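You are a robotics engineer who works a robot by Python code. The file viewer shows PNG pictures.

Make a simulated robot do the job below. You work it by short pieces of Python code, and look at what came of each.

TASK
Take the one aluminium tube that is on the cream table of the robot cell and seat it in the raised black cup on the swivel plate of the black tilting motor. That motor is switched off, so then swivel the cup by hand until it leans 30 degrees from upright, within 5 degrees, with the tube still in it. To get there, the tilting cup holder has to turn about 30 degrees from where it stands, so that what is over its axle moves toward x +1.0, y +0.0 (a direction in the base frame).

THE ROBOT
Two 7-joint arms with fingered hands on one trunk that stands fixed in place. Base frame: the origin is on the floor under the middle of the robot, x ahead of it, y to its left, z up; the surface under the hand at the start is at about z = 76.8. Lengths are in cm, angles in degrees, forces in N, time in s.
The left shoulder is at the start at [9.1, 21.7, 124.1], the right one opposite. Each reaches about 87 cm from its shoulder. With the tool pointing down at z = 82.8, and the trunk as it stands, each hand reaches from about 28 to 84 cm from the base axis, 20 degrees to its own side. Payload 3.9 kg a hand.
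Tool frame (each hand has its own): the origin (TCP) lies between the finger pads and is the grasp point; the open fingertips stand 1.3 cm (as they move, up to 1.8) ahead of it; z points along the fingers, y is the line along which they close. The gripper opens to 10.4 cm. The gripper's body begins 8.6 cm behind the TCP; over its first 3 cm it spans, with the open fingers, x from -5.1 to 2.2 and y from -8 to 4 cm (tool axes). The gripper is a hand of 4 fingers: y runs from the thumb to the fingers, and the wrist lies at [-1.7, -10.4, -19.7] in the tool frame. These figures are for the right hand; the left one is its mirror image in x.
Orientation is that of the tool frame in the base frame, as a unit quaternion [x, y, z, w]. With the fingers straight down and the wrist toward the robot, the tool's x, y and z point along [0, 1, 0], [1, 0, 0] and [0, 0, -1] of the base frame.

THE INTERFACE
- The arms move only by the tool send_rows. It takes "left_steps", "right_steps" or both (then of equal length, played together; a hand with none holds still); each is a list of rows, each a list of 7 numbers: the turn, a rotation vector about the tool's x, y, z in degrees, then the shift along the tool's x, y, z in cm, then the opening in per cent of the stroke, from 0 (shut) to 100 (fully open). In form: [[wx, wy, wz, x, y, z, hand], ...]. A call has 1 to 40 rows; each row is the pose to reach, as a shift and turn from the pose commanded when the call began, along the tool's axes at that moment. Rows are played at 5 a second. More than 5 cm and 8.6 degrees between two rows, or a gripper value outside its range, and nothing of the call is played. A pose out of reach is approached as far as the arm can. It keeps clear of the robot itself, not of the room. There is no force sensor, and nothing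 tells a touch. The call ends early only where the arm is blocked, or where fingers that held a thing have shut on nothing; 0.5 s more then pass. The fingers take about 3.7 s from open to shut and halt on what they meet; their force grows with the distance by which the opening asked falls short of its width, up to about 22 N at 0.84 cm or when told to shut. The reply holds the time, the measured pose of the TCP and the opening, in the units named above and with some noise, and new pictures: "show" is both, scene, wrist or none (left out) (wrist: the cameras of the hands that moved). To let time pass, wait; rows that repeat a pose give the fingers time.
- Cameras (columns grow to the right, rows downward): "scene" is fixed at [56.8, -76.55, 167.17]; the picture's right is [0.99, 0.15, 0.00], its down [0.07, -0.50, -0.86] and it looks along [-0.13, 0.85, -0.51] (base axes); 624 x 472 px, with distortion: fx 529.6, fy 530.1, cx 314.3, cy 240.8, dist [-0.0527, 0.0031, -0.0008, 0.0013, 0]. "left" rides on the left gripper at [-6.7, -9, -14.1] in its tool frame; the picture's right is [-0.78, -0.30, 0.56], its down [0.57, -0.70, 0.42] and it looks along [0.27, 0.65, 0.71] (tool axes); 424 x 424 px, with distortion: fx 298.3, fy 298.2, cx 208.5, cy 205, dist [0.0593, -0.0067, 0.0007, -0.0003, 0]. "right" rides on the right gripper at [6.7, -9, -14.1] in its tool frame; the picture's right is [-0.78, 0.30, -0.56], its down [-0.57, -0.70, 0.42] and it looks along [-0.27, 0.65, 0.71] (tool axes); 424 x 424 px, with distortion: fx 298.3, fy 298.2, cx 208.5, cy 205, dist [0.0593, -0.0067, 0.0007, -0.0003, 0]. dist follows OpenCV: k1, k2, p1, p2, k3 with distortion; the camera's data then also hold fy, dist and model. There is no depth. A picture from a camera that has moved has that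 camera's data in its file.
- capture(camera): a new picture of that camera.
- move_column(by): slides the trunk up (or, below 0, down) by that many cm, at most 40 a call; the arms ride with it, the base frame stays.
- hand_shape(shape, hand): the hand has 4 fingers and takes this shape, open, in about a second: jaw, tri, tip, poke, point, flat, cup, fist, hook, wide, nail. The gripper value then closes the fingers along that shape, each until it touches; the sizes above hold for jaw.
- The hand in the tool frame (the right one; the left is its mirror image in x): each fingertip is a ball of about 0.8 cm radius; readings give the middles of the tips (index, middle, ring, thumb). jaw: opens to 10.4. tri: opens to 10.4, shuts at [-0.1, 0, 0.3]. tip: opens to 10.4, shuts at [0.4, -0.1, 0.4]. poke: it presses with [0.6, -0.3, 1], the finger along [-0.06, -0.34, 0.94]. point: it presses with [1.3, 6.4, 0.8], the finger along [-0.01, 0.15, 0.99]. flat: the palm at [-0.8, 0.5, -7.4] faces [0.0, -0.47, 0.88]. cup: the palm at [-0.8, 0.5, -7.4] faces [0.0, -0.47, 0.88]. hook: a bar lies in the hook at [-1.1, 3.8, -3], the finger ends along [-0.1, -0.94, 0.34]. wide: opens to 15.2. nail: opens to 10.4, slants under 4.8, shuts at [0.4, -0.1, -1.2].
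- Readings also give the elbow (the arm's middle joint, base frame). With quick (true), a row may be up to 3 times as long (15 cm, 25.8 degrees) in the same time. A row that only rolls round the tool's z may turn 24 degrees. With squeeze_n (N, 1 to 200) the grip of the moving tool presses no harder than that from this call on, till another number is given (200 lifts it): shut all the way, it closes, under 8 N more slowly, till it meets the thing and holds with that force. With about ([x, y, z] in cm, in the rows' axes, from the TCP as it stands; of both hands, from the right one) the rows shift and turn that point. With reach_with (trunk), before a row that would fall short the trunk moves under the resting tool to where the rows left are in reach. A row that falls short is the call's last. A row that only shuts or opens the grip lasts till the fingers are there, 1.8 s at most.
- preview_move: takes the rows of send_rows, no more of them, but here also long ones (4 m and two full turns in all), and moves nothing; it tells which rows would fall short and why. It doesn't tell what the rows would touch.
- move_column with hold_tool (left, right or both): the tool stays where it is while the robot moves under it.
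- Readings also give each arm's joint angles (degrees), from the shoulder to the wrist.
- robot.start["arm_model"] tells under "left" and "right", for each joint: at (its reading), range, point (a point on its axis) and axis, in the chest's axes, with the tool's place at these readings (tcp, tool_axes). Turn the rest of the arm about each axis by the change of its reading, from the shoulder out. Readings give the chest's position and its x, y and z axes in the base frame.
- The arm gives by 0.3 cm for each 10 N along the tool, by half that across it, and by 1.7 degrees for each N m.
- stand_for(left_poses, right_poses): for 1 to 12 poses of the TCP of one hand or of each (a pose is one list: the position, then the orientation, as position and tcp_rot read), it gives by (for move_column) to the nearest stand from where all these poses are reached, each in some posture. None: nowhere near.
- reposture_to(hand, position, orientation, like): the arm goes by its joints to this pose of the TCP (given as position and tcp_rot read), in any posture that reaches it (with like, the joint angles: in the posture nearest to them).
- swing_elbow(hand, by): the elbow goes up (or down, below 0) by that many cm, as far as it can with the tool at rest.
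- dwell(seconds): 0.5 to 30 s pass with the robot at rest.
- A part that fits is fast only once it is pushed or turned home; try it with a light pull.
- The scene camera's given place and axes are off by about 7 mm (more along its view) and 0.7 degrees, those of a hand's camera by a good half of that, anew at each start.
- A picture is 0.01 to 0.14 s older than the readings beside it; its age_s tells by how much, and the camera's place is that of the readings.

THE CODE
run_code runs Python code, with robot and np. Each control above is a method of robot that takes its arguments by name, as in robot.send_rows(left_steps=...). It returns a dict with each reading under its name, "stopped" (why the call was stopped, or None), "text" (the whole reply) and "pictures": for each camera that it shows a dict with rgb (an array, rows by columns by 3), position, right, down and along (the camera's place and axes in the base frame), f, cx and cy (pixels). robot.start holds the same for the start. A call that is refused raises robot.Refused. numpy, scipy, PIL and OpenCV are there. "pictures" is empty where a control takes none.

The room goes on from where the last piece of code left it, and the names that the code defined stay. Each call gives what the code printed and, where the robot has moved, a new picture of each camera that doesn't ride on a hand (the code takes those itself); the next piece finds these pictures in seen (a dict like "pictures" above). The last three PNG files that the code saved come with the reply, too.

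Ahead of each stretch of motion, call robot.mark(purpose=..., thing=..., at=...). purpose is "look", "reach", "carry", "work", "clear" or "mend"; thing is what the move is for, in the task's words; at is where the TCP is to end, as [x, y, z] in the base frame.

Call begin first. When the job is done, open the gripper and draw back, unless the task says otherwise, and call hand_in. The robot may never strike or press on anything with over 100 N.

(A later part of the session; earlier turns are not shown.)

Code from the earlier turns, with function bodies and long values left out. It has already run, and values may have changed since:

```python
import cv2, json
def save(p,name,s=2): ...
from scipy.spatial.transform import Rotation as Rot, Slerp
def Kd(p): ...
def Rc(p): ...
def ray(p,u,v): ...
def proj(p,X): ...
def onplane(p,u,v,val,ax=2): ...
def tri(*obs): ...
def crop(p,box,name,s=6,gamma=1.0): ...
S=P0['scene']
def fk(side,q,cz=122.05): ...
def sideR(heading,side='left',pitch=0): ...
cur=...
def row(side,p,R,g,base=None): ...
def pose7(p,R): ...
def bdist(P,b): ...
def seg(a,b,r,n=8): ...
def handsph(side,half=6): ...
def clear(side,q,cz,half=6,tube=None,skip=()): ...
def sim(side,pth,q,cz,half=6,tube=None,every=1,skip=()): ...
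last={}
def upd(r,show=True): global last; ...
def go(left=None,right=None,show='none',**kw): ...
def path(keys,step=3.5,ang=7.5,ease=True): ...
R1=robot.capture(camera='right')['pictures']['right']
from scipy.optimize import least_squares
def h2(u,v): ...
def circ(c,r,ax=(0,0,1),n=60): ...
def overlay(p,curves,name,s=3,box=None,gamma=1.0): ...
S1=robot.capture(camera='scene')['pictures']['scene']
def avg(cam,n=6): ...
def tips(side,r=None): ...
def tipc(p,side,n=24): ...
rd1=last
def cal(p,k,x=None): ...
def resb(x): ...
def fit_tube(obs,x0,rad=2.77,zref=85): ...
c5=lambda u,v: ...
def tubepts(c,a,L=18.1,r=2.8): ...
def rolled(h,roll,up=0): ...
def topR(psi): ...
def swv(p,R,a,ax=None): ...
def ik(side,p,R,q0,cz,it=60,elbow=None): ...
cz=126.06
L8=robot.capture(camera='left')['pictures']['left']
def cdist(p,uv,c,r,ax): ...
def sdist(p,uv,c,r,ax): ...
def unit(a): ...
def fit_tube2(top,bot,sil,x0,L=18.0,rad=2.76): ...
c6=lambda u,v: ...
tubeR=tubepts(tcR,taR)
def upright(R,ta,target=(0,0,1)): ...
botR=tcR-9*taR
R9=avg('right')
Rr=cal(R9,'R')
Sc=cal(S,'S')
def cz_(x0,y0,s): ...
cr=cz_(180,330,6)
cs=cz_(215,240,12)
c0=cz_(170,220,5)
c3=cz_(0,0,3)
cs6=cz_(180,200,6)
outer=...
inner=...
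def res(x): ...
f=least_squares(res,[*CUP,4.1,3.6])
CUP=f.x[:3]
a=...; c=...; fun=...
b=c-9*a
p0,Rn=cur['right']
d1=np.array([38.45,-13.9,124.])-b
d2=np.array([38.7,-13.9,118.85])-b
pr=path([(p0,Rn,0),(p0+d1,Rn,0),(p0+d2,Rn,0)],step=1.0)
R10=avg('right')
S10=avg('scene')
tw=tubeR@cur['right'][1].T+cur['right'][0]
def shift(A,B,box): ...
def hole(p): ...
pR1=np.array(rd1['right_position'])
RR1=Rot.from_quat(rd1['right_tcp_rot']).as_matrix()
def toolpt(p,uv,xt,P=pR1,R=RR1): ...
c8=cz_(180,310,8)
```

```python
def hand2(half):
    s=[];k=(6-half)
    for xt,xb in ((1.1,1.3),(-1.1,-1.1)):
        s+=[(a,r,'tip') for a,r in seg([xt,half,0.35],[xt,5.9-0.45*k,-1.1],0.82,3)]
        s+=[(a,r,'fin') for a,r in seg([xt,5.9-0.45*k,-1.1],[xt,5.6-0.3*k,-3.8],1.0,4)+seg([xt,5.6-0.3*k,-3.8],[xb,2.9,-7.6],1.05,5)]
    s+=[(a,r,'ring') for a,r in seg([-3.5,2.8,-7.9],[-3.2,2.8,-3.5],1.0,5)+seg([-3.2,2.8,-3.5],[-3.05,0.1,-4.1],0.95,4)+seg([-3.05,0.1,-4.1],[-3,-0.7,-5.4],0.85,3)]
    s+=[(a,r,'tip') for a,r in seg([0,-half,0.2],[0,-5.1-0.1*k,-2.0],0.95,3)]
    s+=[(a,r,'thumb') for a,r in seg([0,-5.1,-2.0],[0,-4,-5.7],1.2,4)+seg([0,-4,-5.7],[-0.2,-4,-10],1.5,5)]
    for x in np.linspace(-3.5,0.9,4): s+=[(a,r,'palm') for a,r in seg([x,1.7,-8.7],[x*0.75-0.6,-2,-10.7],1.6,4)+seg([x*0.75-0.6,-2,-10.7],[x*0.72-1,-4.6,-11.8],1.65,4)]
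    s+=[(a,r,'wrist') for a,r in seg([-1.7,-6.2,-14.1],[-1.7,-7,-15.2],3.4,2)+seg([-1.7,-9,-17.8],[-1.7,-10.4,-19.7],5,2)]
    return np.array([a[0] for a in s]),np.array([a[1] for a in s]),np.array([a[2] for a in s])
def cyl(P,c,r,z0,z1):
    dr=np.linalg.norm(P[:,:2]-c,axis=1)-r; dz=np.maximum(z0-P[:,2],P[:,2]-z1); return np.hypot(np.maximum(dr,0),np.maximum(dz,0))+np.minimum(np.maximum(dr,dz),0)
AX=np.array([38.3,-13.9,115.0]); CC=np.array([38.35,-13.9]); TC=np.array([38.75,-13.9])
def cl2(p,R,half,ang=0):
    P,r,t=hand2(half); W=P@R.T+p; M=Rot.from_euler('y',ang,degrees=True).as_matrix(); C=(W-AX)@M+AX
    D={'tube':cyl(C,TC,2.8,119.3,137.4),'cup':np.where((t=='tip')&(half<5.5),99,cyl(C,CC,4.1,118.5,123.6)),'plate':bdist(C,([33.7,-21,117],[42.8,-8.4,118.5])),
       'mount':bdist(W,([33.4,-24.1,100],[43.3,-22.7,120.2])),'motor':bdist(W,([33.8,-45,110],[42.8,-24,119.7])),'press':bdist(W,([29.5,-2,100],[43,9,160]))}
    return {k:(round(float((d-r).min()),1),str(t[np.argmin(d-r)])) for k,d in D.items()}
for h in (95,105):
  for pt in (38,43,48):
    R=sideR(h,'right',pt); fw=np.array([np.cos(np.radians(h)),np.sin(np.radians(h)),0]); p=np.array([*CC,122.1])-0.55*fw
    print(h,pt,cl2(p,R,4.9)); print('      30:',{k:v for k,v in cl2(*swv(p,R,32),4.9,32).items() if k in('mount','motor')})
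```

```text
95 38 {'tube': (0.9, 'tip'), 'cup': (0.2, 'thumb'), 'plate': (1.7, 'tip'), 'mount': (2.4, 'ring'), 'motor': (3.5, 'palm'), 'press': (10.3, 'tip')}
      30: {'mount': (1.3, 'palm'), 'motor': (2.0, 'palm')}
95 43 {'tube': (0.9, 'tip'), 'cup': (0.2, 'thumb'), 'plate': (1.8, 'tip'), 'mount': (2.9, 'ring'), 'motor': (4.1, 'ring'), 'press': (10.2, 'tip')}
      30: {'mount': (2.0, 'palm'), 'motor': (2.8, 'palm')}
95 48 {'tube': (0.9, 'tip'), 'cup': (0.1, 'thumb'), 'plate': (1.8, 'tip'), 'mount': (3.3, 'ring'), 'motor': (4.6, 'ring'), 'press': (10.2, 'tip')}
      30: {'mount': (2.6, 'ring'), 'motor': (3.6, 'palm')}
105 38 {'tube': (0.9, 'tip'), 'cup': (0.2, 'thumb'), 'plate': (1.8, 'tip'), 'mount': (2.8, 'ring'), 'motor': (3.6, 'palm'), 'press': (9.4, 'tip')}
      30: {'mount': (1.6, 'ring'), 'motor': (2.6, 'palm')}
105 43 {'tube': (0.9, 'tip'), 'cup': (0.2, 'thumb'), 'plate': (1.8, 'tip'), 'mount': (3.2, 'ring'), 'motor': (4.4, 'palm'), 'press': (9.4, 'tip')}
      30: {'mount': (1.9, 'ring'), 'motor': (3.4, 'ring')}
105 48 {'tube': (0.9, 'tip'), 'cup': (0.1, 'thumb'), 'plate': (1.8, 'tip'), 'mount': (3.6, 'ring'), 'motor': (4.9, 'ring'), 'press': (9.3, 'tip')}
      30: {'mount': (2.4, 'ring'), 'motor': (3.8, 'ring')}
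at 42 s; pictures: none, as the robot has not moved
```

```python
h=103; Rc_=sideR(h,'right',44); fw=np.array([np.cos(np.radians(h)),np.sin(np.radians(h)),0]); PC=np.array([*CC,122.1])-0.5*fw+0.15*Rc_[:,1]
p0,Rn=cur['right']; pcmd=p0-[0,0,0.35]
pr=path([(pcmd,Rn,100),(PC-1.2*fw+[0,0,6],Rc_,100),(PC,Rc_,100)],step=1.8)
for k in pr: print(k[0],{a:b for a,b in cl2(k[0],k[1],6).items() if b[0]<3})
sw=[(*swv(PC,Rc_,a),0) for a in (8,16,24,32)]
q=sim('right',pr+sw,last['right_joint angles'],cz,every=2,half=5,skip=('cup',))
cur['right']=(pcmd,Rn)
pv=robot.preview_move(right_steps=[row('right',*k) for k in pr+sw]); print(pv['text'])
if 'every row' in pv['text']:
    robot.mark(purpose='clear',thing='aluminium tube',at=[float(x) for x in p0])
    r=upd(robot.send_rows(right_steps=[[0,0,0,0,0,0,100]]),False); print(r['right_opening'],r['right_position'],r['right_fingertips'])
    if r['right_opening']>8.5:
        robot.mark(purpose='reach',thing='raised black cup',at=[float(x) for x in PC])
        r=go(right=path([(*cur['right'],100),(PC-1.2*fw+[0,0,6],Rc_,100),(PC,Rc_,100)],step=1.8)); print(PC)
R11=avg('right'); S11=avg('scene')
def model(ang,tube=True):
    M=Rot.from_euler('y',ang,degrees=True).as_matrix()
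    cs_=[circ([*CC,123.6],4.05),circ([*CC,118.5],3.7)]+[np.linspace(a,b,20) for a,b in [([33.7,-21,118.5],[42.7,-21,118.5]),([42.7,-21,118.5],[42.7,-8.4,118.5]),([42.7,-8.4,118.5],[33.7,-8.4,118.5]),([33.7,-8.4,118.5],[33.7,-21,118.5])]]
    if tube: cs_+=[circ([*TC,137.3],2.77)]
    return [(c-AX)@M.T+AX for c in cs_]
overlay(cal(R11,'R'),model(0),'o2.png',3,gamma=0.6); overlay(cal(S11,'S'),model(0),'o3.png',5,(160,150,360,370),0.6)
```

```text
[ 39.27 -14.04 133.36] {'tube': (1.0, 'thumb')}
[ 39.16 -14.67 132.03] {'tube': (1.4, 'thumb')}
[ 39.03 -15.2  130.47] {'tube': (1.8, 'thumb')}
[ 38.92 -15.49 128.86] {'tube': (2.1, 'thumb')}
[ 38.83 -15.5  127.21] {'tube': (2.0, 'fin'), 'cup': (2.7, 'tip')}
[ 38.75 -15.34 125.57] {'tube': (2.0, 'fin'), 'cup': (1.7, 'tip')}
[ 38.67 -15.01 123.96] {'tube': (1.9, 'fin'), 'cup': (1.0, 'tip')}
[ 38.63 -14.6  122.71] {'tube': (1.7, 'fin'), 'cup': (0.2, 'thumb'), 'plate': (2.8, 'tip')}
[ 38.61 -14.35 122.1 ] {'tube': (1.6, 'fin'), 'cup': (0.0, 'thumb'), 'plate': (2.3, 'tip')}
0 [ 39.3 -14.  133.4] [-38.  99.  76. 132. 141. -52.  45.] 0.0 elb [  5.6 -50.3 133.8] {'hand': ('press', 8.7), 'arm': ('motor', 18.7)}
2 [ 39.  -15.2 130.5] [-41.  95.  75. 137. 135. -51.  47.] 0.0 elb [  4.2 -50.6 132.3] {'hand': ('mount', 8.6), 'arm': ('motor', 17.3)}
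4 [ 38.8 -15.5 127.2] [-44.  92.  73. 141. 131. -48.  46.] 0.0 elb [  3.  -50.7 131.3] {'hand': ('mount', 6.1), 'arm': ('motor', 15.0)}
6 [ 38.7 -15.  124. ] [-57.  93.  79. 144. 130. -42.  43.] 0.0 elb [  2.  -50.3 132.8] {'hand': ('mount', 3.8), 'arm': ('motor', 12.2)}
8 [ 38.6 -14.4 122.1] [-66.  95.  83. 144. 131. -38.  40.] 0.45 elb [  2.4 -50.  134.3] {'hand': ('mount', 2.8), 'arm': ('motor', 10.5)}
10 [ 40.6 -14.4 121.7] [-66. 106.  83. 133. 138. -47.  45.] 0.0 elb [  7.3 -49.5 136.3] {'hand': ('mount', 2.2), 'arm': ('motor', 11.4)}
12 [ 42.3 -14.4 120.9] [-66. 117.  80. 120. 147. -57.  47.] 0.0 elb [ 12.3 -47.9 138. ] {'hand': ('mount', 2.3), 'arm': ('motor', 10.8)}
right hand would fall short: row 9 (row 9: joint 1, 4 at its end (1 is at the shoulder); short by 0.8 cm and 0.0 degrees; another posture of the arm reaches the last pose; with reach_with the robot looks for a place from which the rows are in reach)
right fingertips at the last pose, as now bent (base frame): [[44.6, -13.0, 119.9], [44.2, -14.3, 118.4], [44.4, -21.1, 122.3], [39.1, -15.1, 122.8]]
at 42 s; pictures: scene, o2.png, o3.png
```

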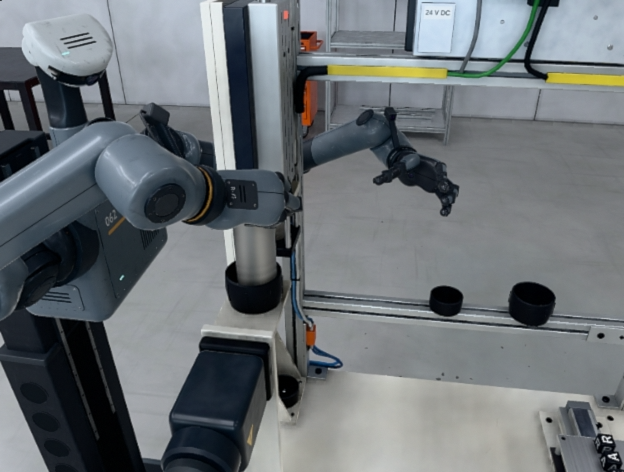

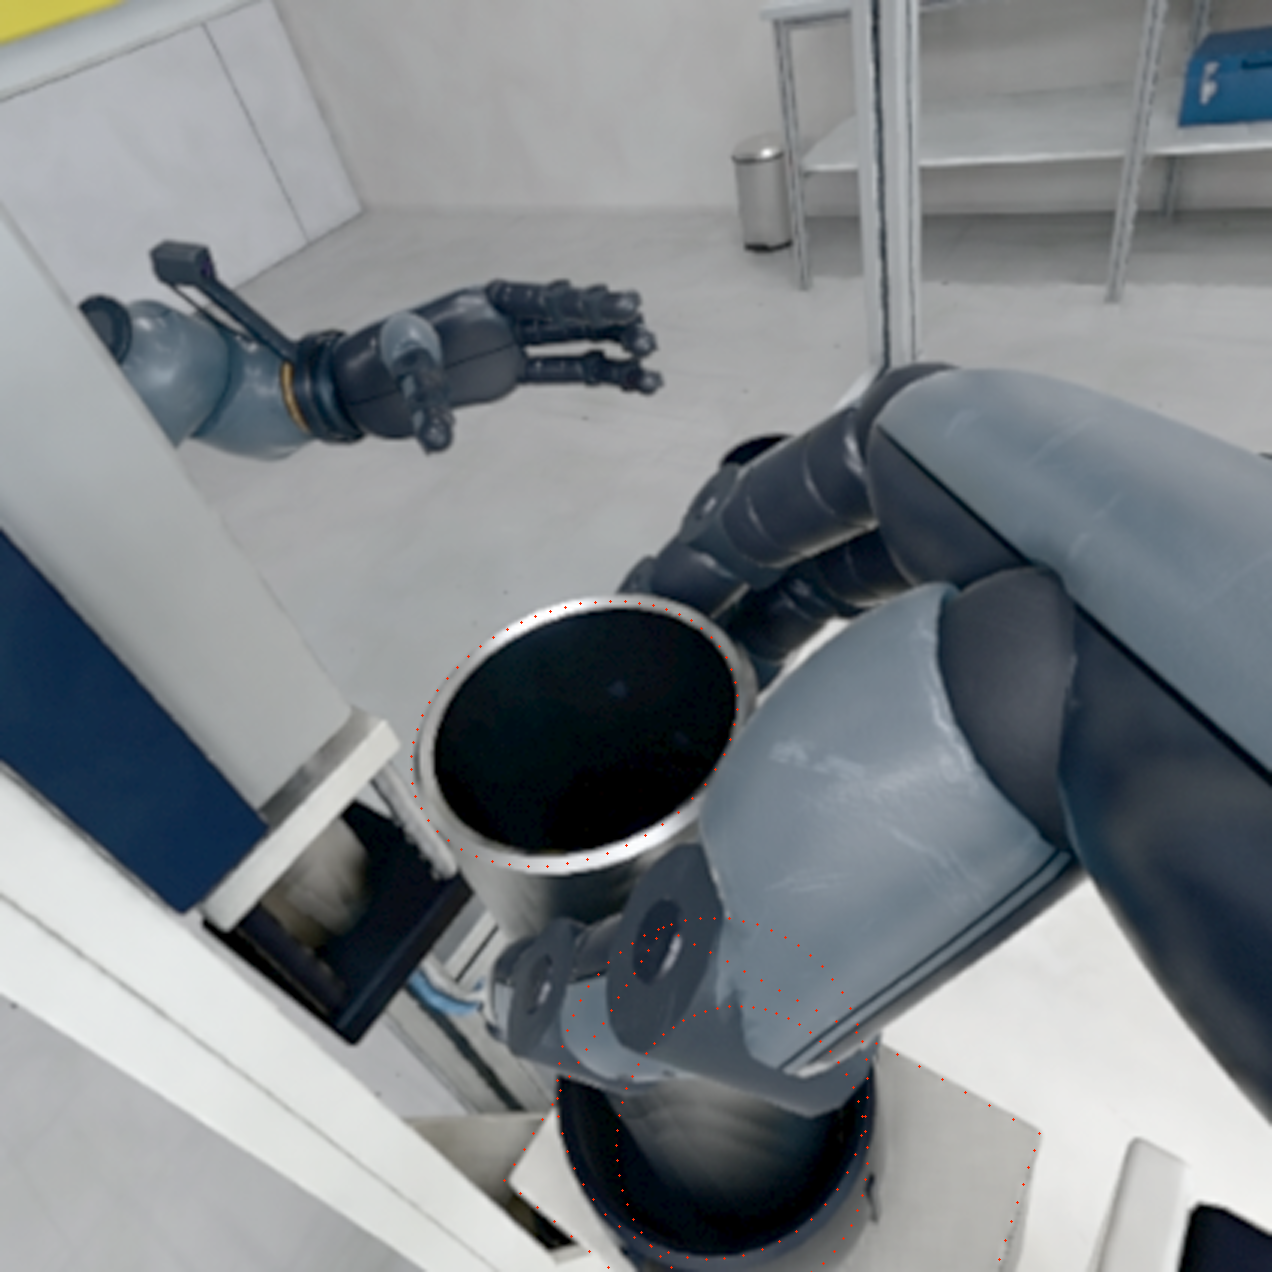

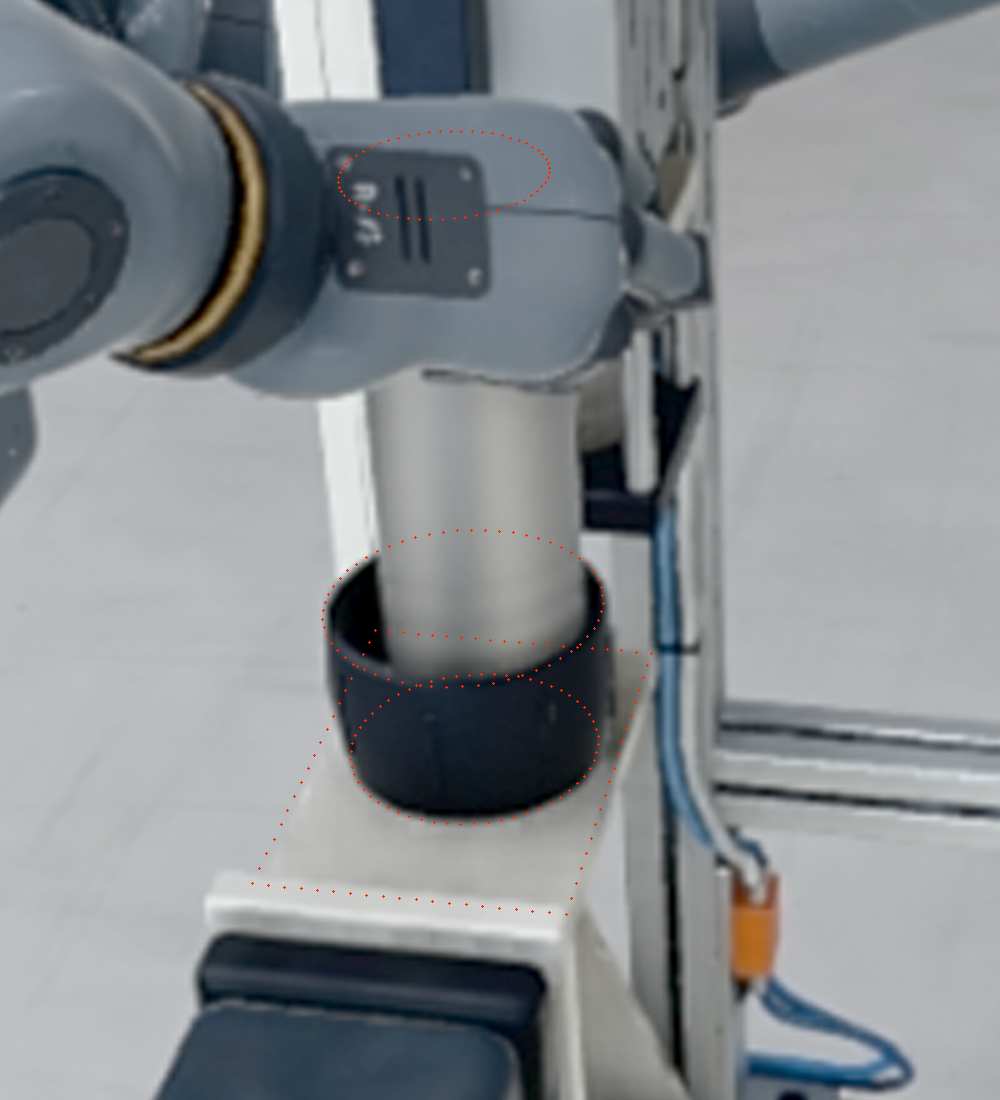

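```python
for h,pt in ((113,42),(118,42)):
    Rc_=sideR(h,'right',pt); fw=np.array([np.cos(np.radians(h)),np.sin(np.radians(h)),0]); PC=np.array([*CC,122.1])-0.5*fw-0.1*Rc_[:,1]
    pr=path([(pcmd,Rn,100),(PC-1.2*fw+[0,0,6],Rc_,100),(PC,Rc_,100)],step=1.8)
    print(h,cl2(PC,Rc_,6),cl2(*swv(PC,Rc_,35),5,33))
    sw=[(*swv(PC,Rc_,a),0) for a in (6,12,18,24,30,36)]
    q=sim('right',pr+sw,last['right_joint angles'],cz,every=2,half=5,skip=('cup',))
    print(robot.preview_move(right_steps=[row('right',*k) for k in pr+sw])['text'])
```

```text
113 {'tube': (1.5, 'fin'), 'cup': (0.3, 'thumb'), 'plate': (2.1, 'tip'), 'mount': (3.3, 'ring'), 'motor': (4.5, 'palm'), 'press': (8.3, 'tip')} {'tube': (1.2, 'tip'), 'cup': (0.1, 'thumb'), 'plate': (1.6, 'tip'), 'mount': (2.1, 'ring'), 'motor': (3.5, 'ring'), 'press': (9.3, 'tip')}
0 [ 39.3 -14.  133.4] [-38. 100.  75. 131. 143. -52.  42.] 0.0 elb [  5.9 -50.2 134.1] {'hand': ('press', 8.6), 'arm': ('motor', 18.5)}
2 [ 39.1 -15.2 130.5] [-40.  99.  71. 131. 146. -53.  33.] 0.0 elb [  5.6 -50.4 133.6] {'hand': ('mount', 9.2), 'arm': ('motor', 16.5)}
4 [ 38.9 -15.5 127.2] [-42.  98.  68. 133. 145. -51.  29.] 0.0 elb [  5.  -50.5 132.9] {'hand': ('mount', 6.9), 'arm': ('motor', 14.1)}
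6 [ 38.6 -15.  124. ] [-44.  97.  66. 136. 143. -47.  27.] 0.0 elb [  4.6 -50.6 132.6] {'hand': ('mount', 4.4), 'arm': ('motor', 11.3)}
8 [ 38.5 -14.4 122.1] [-46.  97.  64. 138. 141. -44.  26.] 0.0 elb [  4.7 -50.6 132.6] {'hand': ('mount', 3.1), 'arm': ('motor', 9.7)}
10 [ 39.9 -14.4 121.9] [-45. 107.  61. 129. 150. -49.  27.] 0.0 elb [  8.2 -49.6 135.8] {'hand': ('mount', 2.4), 'arm': ('motor', 10.1)}
12 [ 41.3 -14.4 121.4] [-47. 117.  59. 119. 159. -55.  27.] 0.0 elb [ 11.8 -47.8 138.6] {'hand': ('mount', 2.3), 'arm': ('motor', 9.5)}
14 [ 42.6 -14.4 120.7] [-60. 124.  68. 109. 164. -63.  30.] 0.0 elb [ 15.3 -46.3 139.4] {'hand': ('mount', 2.7), 'arm': ('motor', 8.7)}
every row is in reach
right fingertips at the last pose, as now bent (base frame): [[44.6, -12.6, 119.7], [44.2, -13.8, 118.2], [45.5, -21.0, 121.1], [39.7, -15.7, 122.7]]
118 {'tube': (1.5, 'fin'), 'cup': (0.3, 'thumb'), 'plate': (2.0, 'tip'), 'mount': (3.4, 'ring'), 'motor': (4.6, 'ring'), 'press': (7.9, 'tip')} {'tube': (1.2, 'tip'), 'cup': (0.1, 'thumb'), 'plate': (1.6, 'tip'), 'mount': (2.4, 'ring'), 'motor': (3.8, 'ring'), 'press': (8.9, 'tip')}
0 [ 39.3 -14.  133.4] [-38. 101.  74. 130. 145. -52.  41.] 0.0 elb [  6.1 -50.2 134.3] {'hand': ('press', 8.5), 'arm': ('motor', 18.5)}
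2 [ 39.2 -15.1 130.5] [-39. 102.  70. 127. 150. -55.  27.] 0.0 elb [  6.5 -50.1 134.6] {'hand': ('press', 9.0), 'arm': ('motor', 16.5)}
4 [ 39.  -15.4 127.2] [-41. 101.  67. 128. 151. -54.  21.] 0.0 elb [  6.4 -50.2 134.2] {'hand': ('mount', 7.0), 'arm': ('motor', 14.0)}
6 [ 38.7 -15.  124. ] [-43. 101.  64. 132. 149. -50.  19.] 0.0 elb [  6.  -50.3 133.8] {'hand': ('mount', 4.7), 'arm': ('motor', 11.4)}
8 [ 38.5 -14.4 122.1] [-45. 101.  62. 134. 148. -47.  17.] 0.0 elb [  6.1 -50.3 133.9] {'hand': ('mount', 3.3), 'arm': ('motor', 9.8)}
10 [ 40.  -14.4 121.9] [-45. 111.  60. 124. 157. -52.  19.] 0.0 elb [  9.6 -49.  137. ] {'hand': ('mount', 2.7), 'arm': ('motor', 9.7)}
12 [ 41.4 -14.4 121.4] [-54. 119.  64. 114. 164. -59.  20.] 0.0 elb [ 13.2 -47.3 139. ] {'hand': ('mount', 2.6), 'arm': ('motor', 8.9)}
14 [ 42.6 -14.4 120.6] [-66. 125.  74. 107. 164. -65.  28.] 0.78 elb [ 16.1 -46.2 138.9] {'hand': ('mount', 3.0), 'arm': ('motor', 8.6)}
every row is in reach
right fingertips at the last pose, as now bent (base frame): [[44.5, -12.4, 119.8], [44.2, -13.6, 118.2], [46.0, -20.8, 120.7], [39.8, -16.0, 122.6]]
at 42 s; pictures: scene
```

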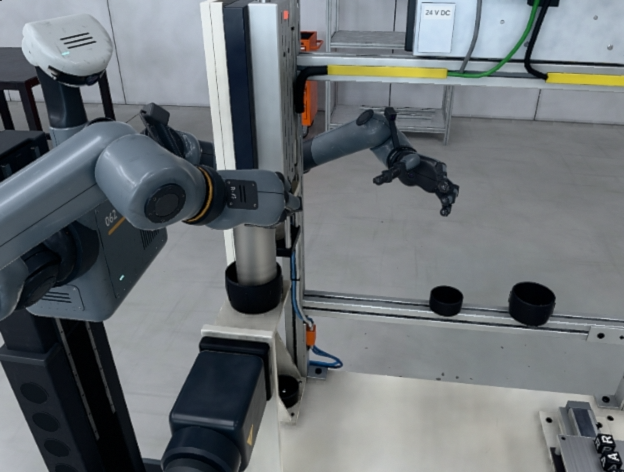

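```python
h=111; Rc_=sideR(h,'right',42); fw=np.array([np.cos(np.radians(h)),np.sin(np.radians(h)),0]); PC=np.array([*CC,122.1])-0.45*fw-0.1*Rc_[:,1]
robot.mark(purpose='clear',thing='aluminium tube',at=[float(x) for x in p0])
r=upd(robot.send_rows(right_steps=[[0,0,0,0,0,0,100]]),False); print(r['right_opening'],r['right_position'],r['right_fingertips'])
if r['right_opening']>8.5:
    robot.mark(purpose='reach',thing='raised black cup',at=[float(x) for x in PC])
    r=go(right=path([(*cur['right'],100),(PC-1.2*fw+[0,0,6],Rc_,100),(PC,Rc_,100)],step=1.8)); print(PC)
R11=avg('right'); S11=avg('scene')
overlay(cal(R11,'R'),model(0),'o2.png',3,gamma=0.6); overlay(cal(S11,'S'),model(0),'o3.png',5,(160,150,360,370),0.6)
```

```text
9.4 [39.47, -13.87, 134.15] [[1.24, 5.74, 0.3], [-1.06, 5.96, 0.43], [-3.0, -0.72, -5.36], [-0.02, -6.03, 0.14]]
time_s: 46.3
left_position: [61.25, 8.37, 128.04]
left_tcp_rot: [0.573, 0.417, -0.571, 0.415]
left_opening: 9.89
left_shape: jaw
left_fingertips: [[-1.18, 5.66, 0.43], [1.11, 5.99, 0.45], [3.45, 6.0, 0.2], [0.05, -6.18, 0.07]]
left_joint angles: [40.5, 52.4, -14.6, 98.1, 125.3, -48.1, 41.1]
left_elbow: [26.13, 42.16, 115.35]
right_position: [38.32, -14.3, 121.95]
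right_tcp_rot: [0.516, 0.754, 0.231, -0.333]
right_opening: 9.4
right_shape: tri
right_fingertips: [[1.24, 5.74, 0.3], [-1.06, 5.96, 0.43], [-3.0, -0.72, -5.36], [-0.02, -6.03, 0.14]]
right_joint angles: [-45.4, 95.2, 64.1, 140.3, 137.9, -43.4, 29.8]
right_elbow: [4.08, -50.69, 131.91]
right joints allow a turn about the tool's z of: [150.0, -210.0]
trunk travel left (down, up): [-71.3, 22.7]
chest position: [-0.1, -0.05, 125.96]
chest axes: [[1.0, 0.0, -0.0001], [0.0, 1.0, 0.0002], [0.0001, -0.0002, 1.0]]
[ 38.42 -14.36 122.1 ]
at 52 s; pictures: scene, o2.png, o3.png
```

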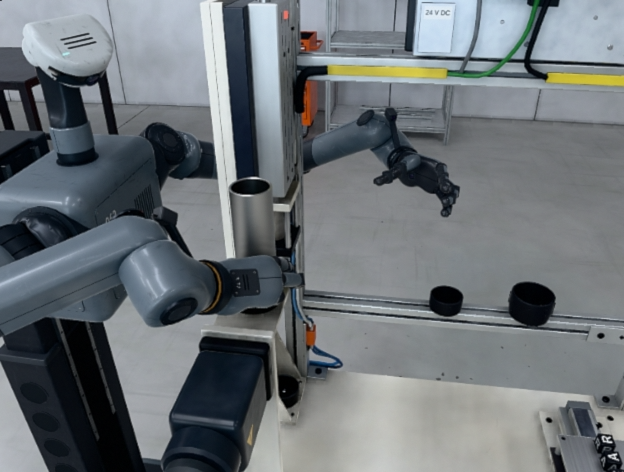

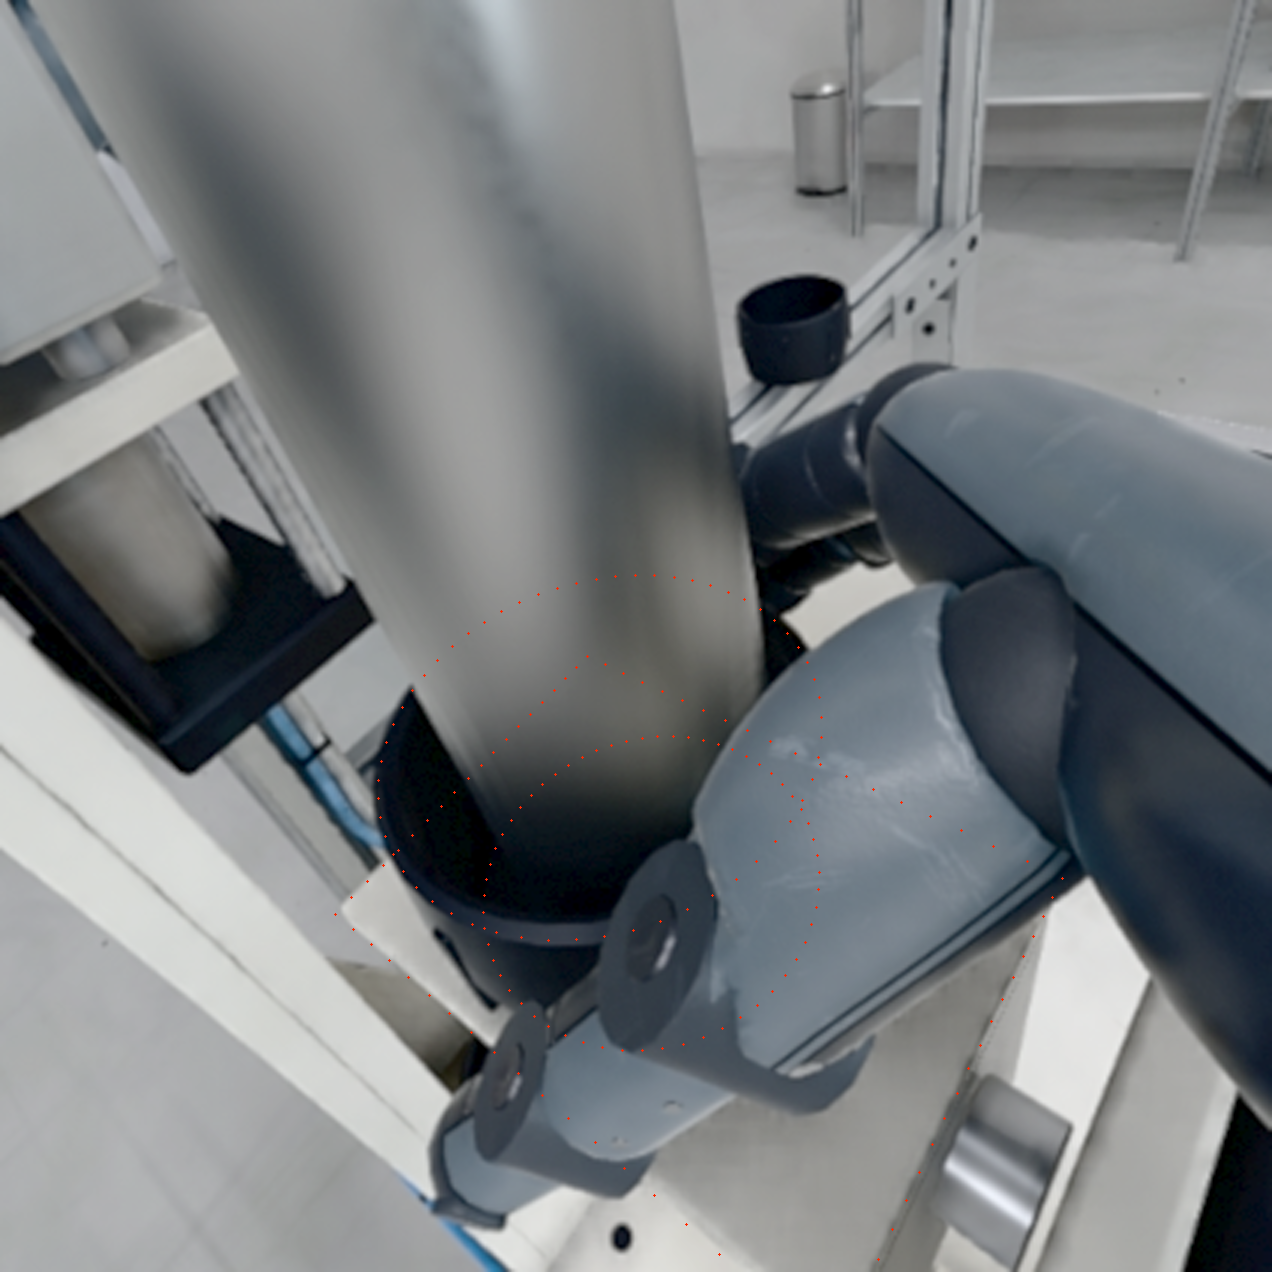

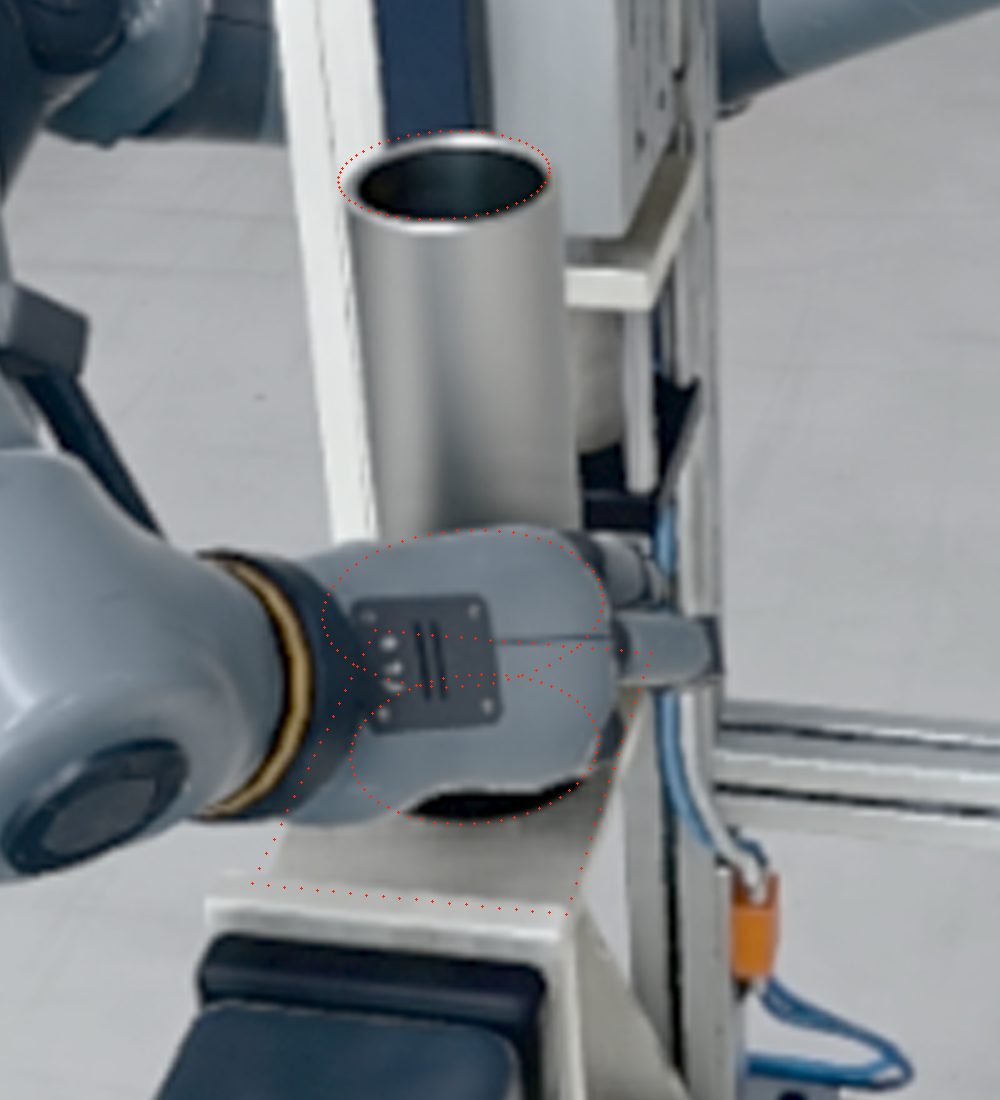

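```python
Rr=cal(R11,'R')
for xa in (38.2,38.4):
    f=least_squares(lambda x:[sdist(Rr,c3(*u),np.array([xa,-22,x[0]]),x[1],np.array([0,1.,0])) for u in [(995,1077),(1068,1122),(942,1217),(1012,1263)]],[115,1.5]); print(xa,f.x,f.fun)
print('mount +y top edge',[onplane(Rr,*c3(*u),120.1) for u in [(1150,985),(1025,1265)]],'axle end',onplane(Rr,*c3(1072,1126),-22.8,1),onplane(Rr,*c3(1017,1266),-22.8,1))
print('flange: top',onplane(Sc,*c0(490,622),42.9,0),'bottom',onplane(Sc,*c0(503,895),42.9,0))
robot.mark(purpose='reach',thing='raised black cup',at=[float(x) for x in PC])
r=upd(robot.send_rows(right_steps=[[0,0,0,0,0,0,0]],squeeze_n=14))
R12=robot.capture(camera='right')['pictures']['right']
print(tips('right')-[*CC,0])
overlay(cal(R12,'R'),model(0),'o2.png',3,gamma=0.6)
```

```text
38.2 [115.73   1.3 ] [-0.09  0.09  0.62 -0.62]
38.4 [115.06   1.34] [-0.09  0.09  0.62 -0.62]
mount +y top edge [array([ 40.63, -22.89, 120.1 ]), array([ 35.97, -22.73, 120.1 ])] axle end [ 34.3  -22.8  130.15] [ 33.59 -22.8  129.95]
flange: top [ 42.9  -24.84 119.83] bottom [ 42.9  -25.5  110.38]
time_s: 54.2
left_position: [61.26, 8.38, 128.03]
left_tcp_rot: [0.573, 0.417, -0.571, 0.415]
left_opening: 9.89
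left_shape: jaw
left_fingertips: [[-1.19, 5.69, 0.31], [1.11, 5.99, 0.45], [3.45, 6.0, 0.2], [0.05, -6.18, 0.07]]
left_joint angles: [40.5, 52.4, -14.6, 98.1, 125.3, -48.1, 41.1]
left_elbow: [26.13, 42.16, 115.35]
right_position: [38.3, -14.28, 121.95]
right_tcp_rot: [0.517, 0.754, 0.229, -0.335]
right_opening: 7.66
right_shape: tri
right_fingertips: [[1.09, 5.08, 0.51], [-1.18, 4.89, 0.39], [-3.03, -0.67, -5.87], [-0.01, -4.48, 0.34]]
right_joint angles: [-45.4, 95.2, 64.1, 140.3, 137.9, -43.5, 30.0]
right_elbow: [4.08, -50.69, 131.91]
right joints allow a turn about the tool's z of: [150.0, -210.0]
trunk travel left (down, up): [-71.3, 22.7]
chest position: [-0.09, -0.04, 125.96]
chest axes: [[1.0, -0.0001, -0.0002], [0.0001, 1.0, 0.0001], [0.0002, -0.0001, 1.0]]
[[  4.29   2.49 122.41]
 [  4.69   0.92 120.81]
 [  1.63  -6.58 123.64]
 [ -4.32  -1.77 121.72]]
at 54 s; pictures: scene, o2.png
```

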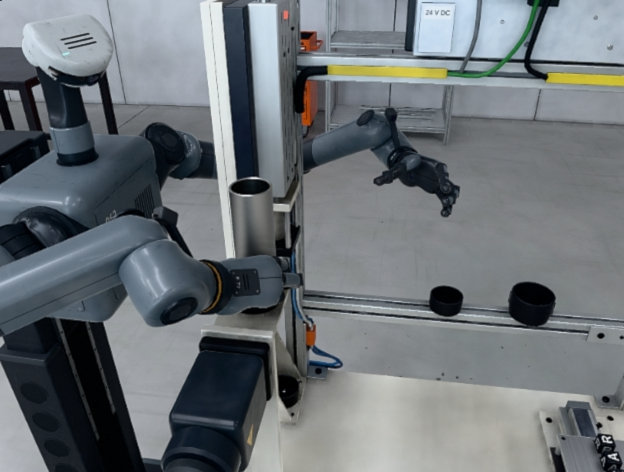

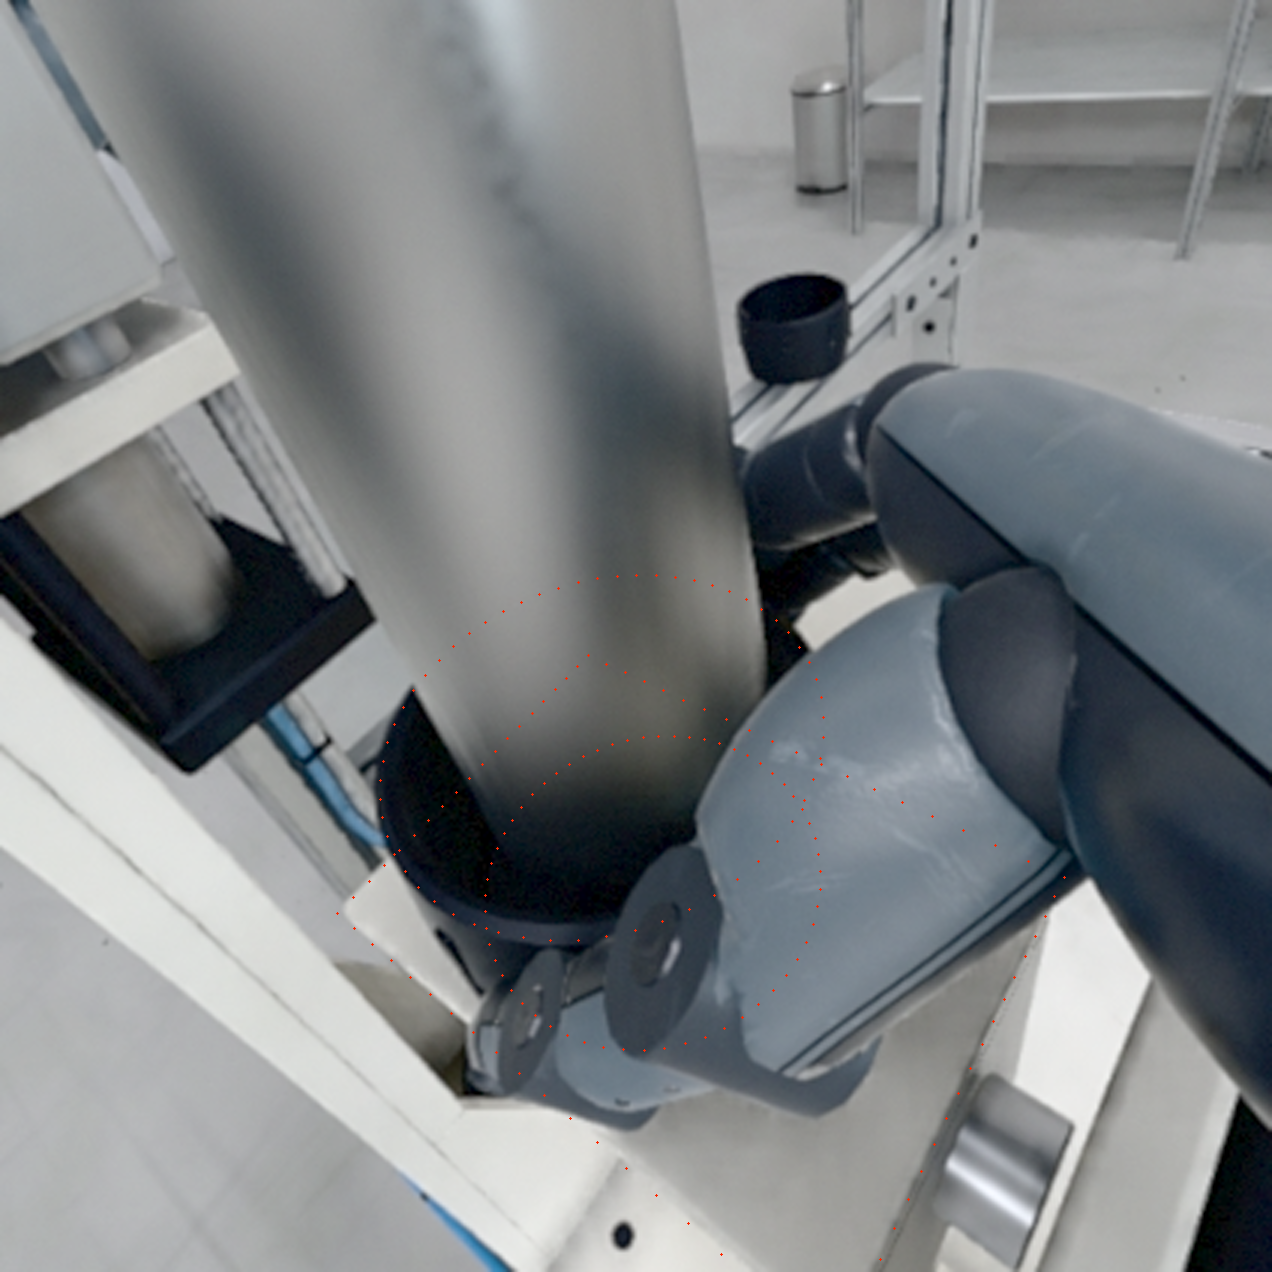

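```python
AX=np.array([38.35,-13.9,115.1]); G0=(cur['right'][0].copy(),cur['right'][1].copy())
robot.mark(purpose='work',thing='tilting cup holder',at=[float(x) for x in swv(*G0,30)[0]])
def swing(a0,angs): return upd(robot.send_rows(right_steps=[row('right',*swv(*G0,a),0,base=swv(*G0,a0)) for a in angs]))
r=swing(0,[1,3,5.5,8,10.5,12])
def handang(): return np.degrees(Rot.from_matrix(cur['right'][1]@G0[1].T).as_rotvec())
print(handang(),swv(*G0,12)[0])
R13=robot.capture(camera='right')['pictures']['right']; S13=robot.capture(camera='scene')['pictures']['scene']
overlay(cal(R13,'R'),model(12),'o2.png',3,gamma=0.6); overlay(cal(S13,'S'),model(12),'o3.png',5,(160,150,360,370),0.6)
```

```text
time_s: 55.9
left_position: [60.98, 8.46, 128.19]
left_tcp_rot: [0.573, 0.416, -0.571, 0.416]
left_opening: 9.89
left_shape: jaw
left_fingertips: [[-1.19, 5.69, 0.31], [1.11, 5.99, 0.45], [3.45, 6.0, 0.2], [0.05, -6.18, 0.07]]
left_joint angles: [40.5, 52.4, -14.6, 98.1, 125.3, -48.1, 41.1]
left_elbow: [26.19, 42.38, 115.39]
right_position: [39.12, -14.18, 121.97]
right_tcp_rot: [0.535, 0.717, 0.183, -0.407]
right_opening: 7.66
right_shape: tri
right_fingertips: [[1.14, 4.77, 0.46], [-1.0, 4.68, 0.39], [-2.99, -0.45, -6.42], [-0.23, -4.76, 0.34]]
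right_joint angles: [-43.8, 103.6, 61.0, 132.3, 146.1, -47.9, 31.5]
right_elbow: [7.24, -49.95, 134.69]
right joints allow a turn about the tool's z of: [140.0, -20.0]
trunk travel left (down, up): [-71.3, 22.7]
chest position: [-0.31, -0.07, 125.93]
chest axes: [[1.0, 0.0001, 0.0021], [-0.0001, 1.0, 0.0], [-0.0021, 0.0, 1.0]]
[ 0.57 10.86 -0.09] [ 39.73 -14.28 121.81]
at 56 s; pictures: scene, o2.png, o3.png
```

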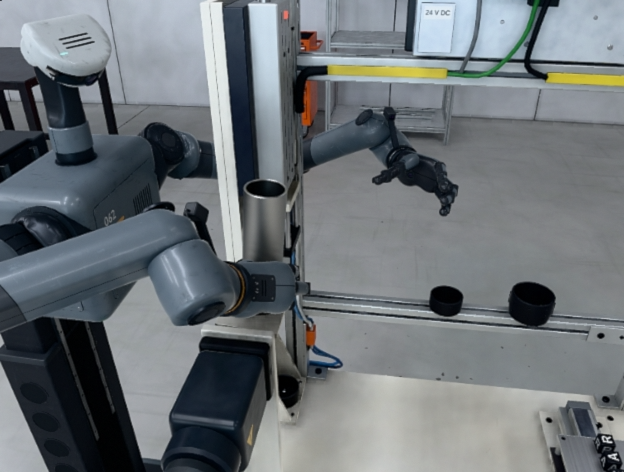

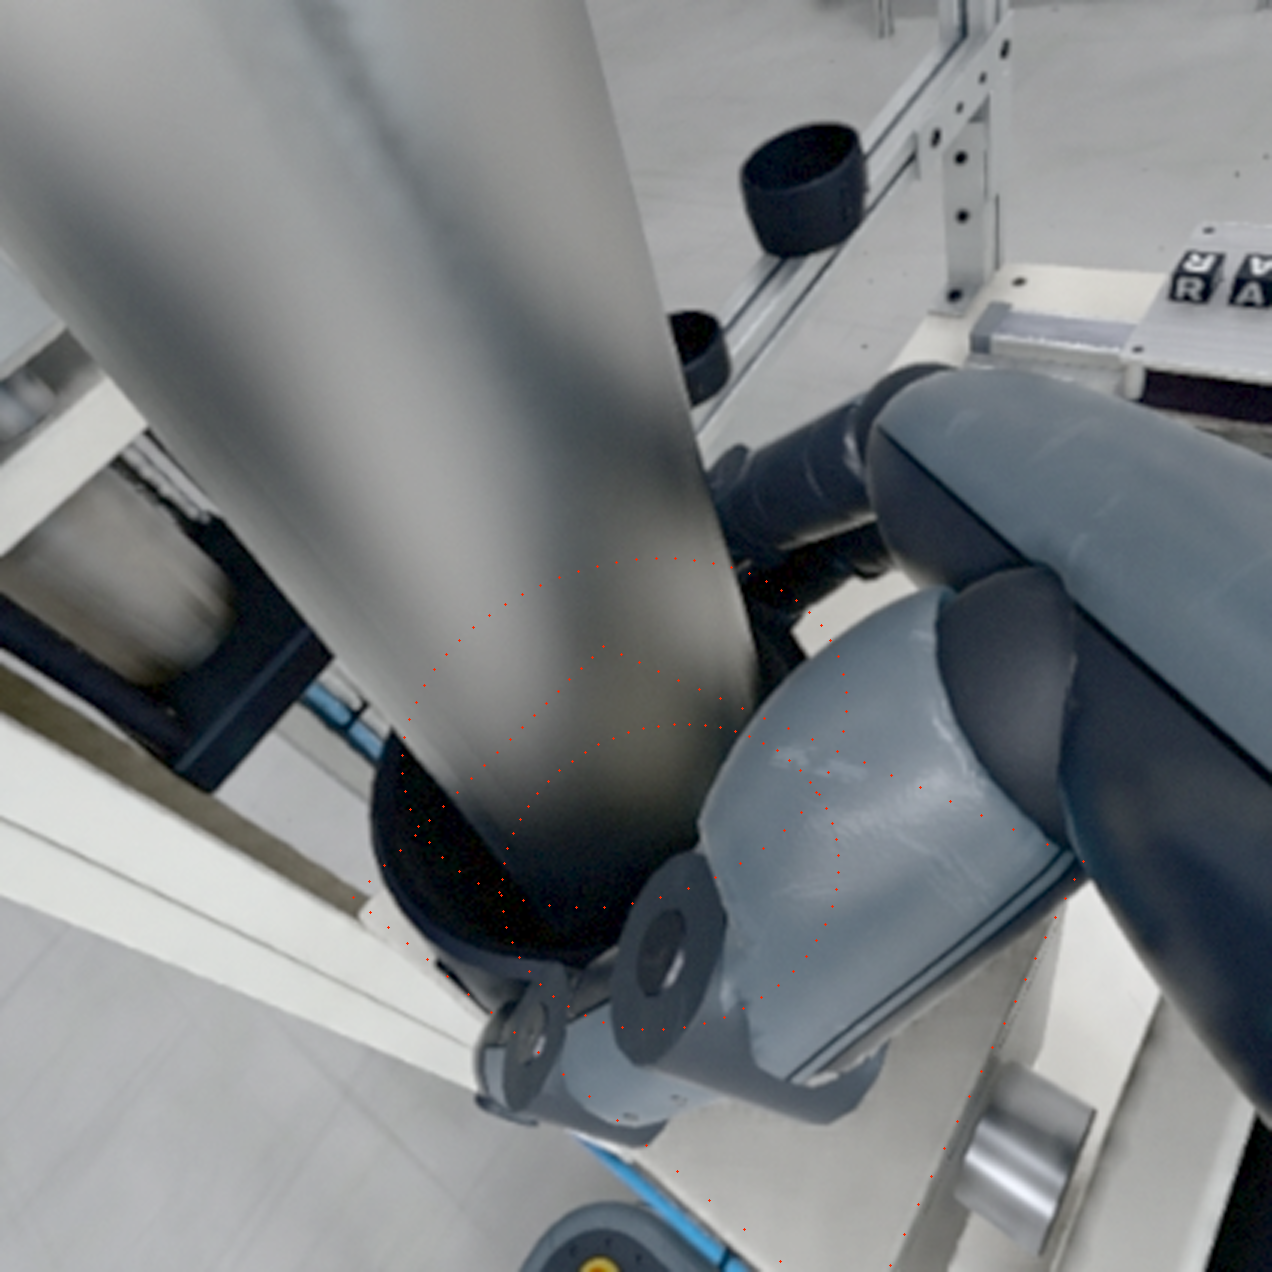

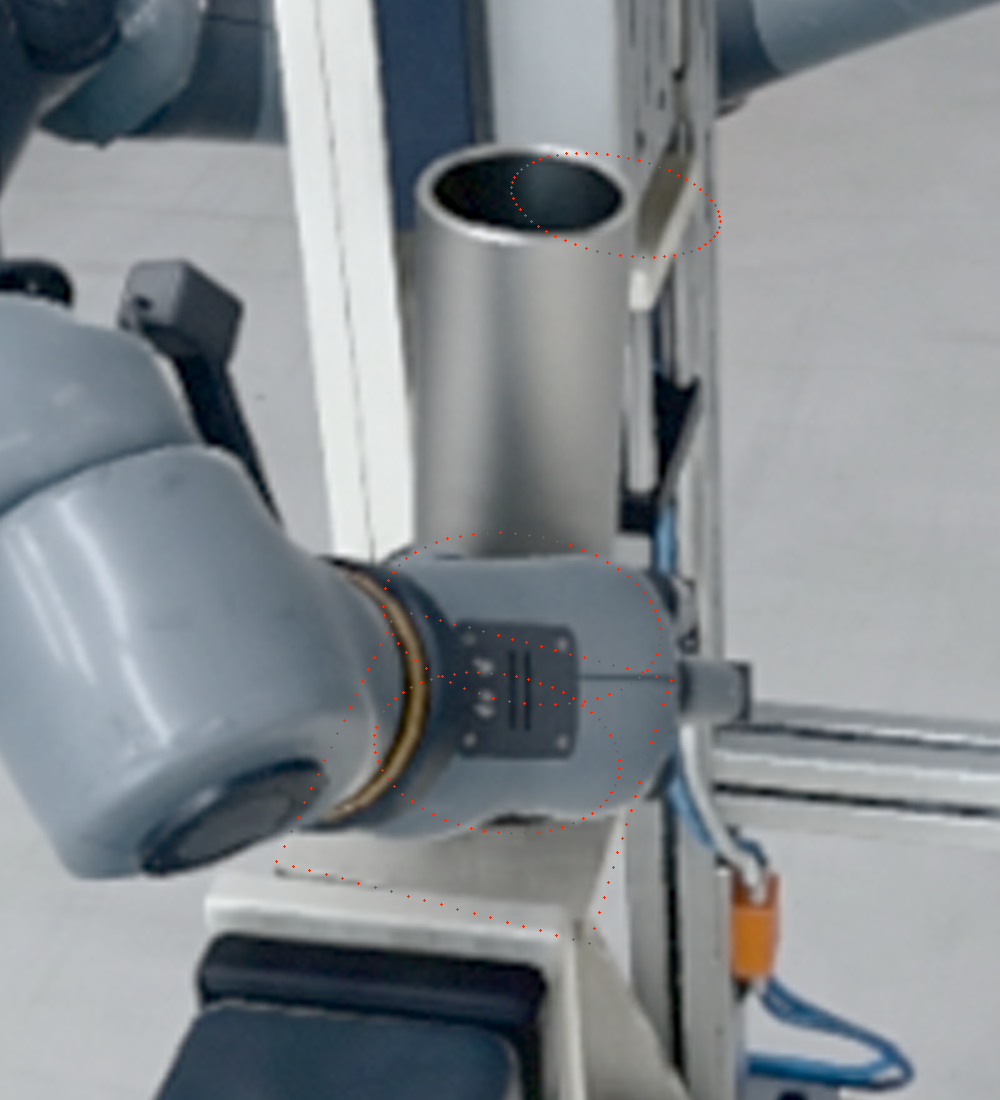

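```python
def sp(ap,ar): return swv(*G0,ap)[0],swv(*G0,ar)[1]
aps=[13,15,17.5,20,22.5,25,27.5,30,32,33.8,35]; rows=[row('right',*sp(a,12+(a-12)*20/23),0,base=sp(12,12)) for a in aps]
pv=robot.preview_move(right_steps=rows); print(pv['text'])
if 'every row' in pv['text']: r=upd(robot.send_rows(right_steps=rows))
print(handang(),sp(35,32)[0])
R14=robot.capture(camera='right')['pictures']['right']; S14=robot.capture(camera='scene')['pictures']['scene']
overlay(cal(R14,'R'),model(29),'o2.png',3,gamma=0.6); overlay(cal(S14,'S'),model(29),'o3.png',5,(180,160,380,380),0.6)
```

```text
every row is in reach
right fingertips at the last pose, as now bent (base frame): [[46.0, -11.5, 119.1], [45.6, -13.0, 117.6], [45.1, -20.7, 121.5], [38.4, -15.9, 122.9]]
time_s: 58.5
left_position: [60.92, 8.36, 128.18]
left_tcp_rot: [0.573, 0.416, -0.571, 0.416]
left_opening: 9.89
left_shape: jaw
left_fingertips: [[-1.19, 5.69, 0.31], [1.11, 5.99, 0.45], [3.45, 6.0, 0.2], [0.05, -6.18, 0.07]]
left_joint angles: [40.5, 52.4, -14.6, 98.1, 125.3, -48.1, 41.1]
left_elbow: [26.06, 42.45, 115.56]
right_position: [41.63, -14.26, 121.1]
right_tcp_rot: [0.557, 0.635, 0.082, -0.529]
right_opening: 7.58
right_shape: tri
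right_fingertips: [[1.14, 4.77, 0.46], [-1.0, 4.68, 0.39], [-2.99, -0.45, -6.42], [0.08, -4.75, 0.27]]
right_joint angles: [-47.2, 121.3, 57.2, 114.3, 163.2, -58.3, 30.4]
right_elbow: [13.42, -46.66, 139.76]
right joints allow a turn about the tool's z of: [90.0, -10.0]
trunk travel left (down, up): [-71.3, 22.7]
chest position: [-0.29, -0.09, 125.97]
chest axes: [[1.0, -0.0001, 0.0028], [0.0001, 1.0, 0.0003], [-0.0028, -0.0003, 1.0]]
[ 0.38 31.48  0.23] [ 42.24 -14.28 120.74]
at 59 s; pictures: scene, o2.png, o3.png
```

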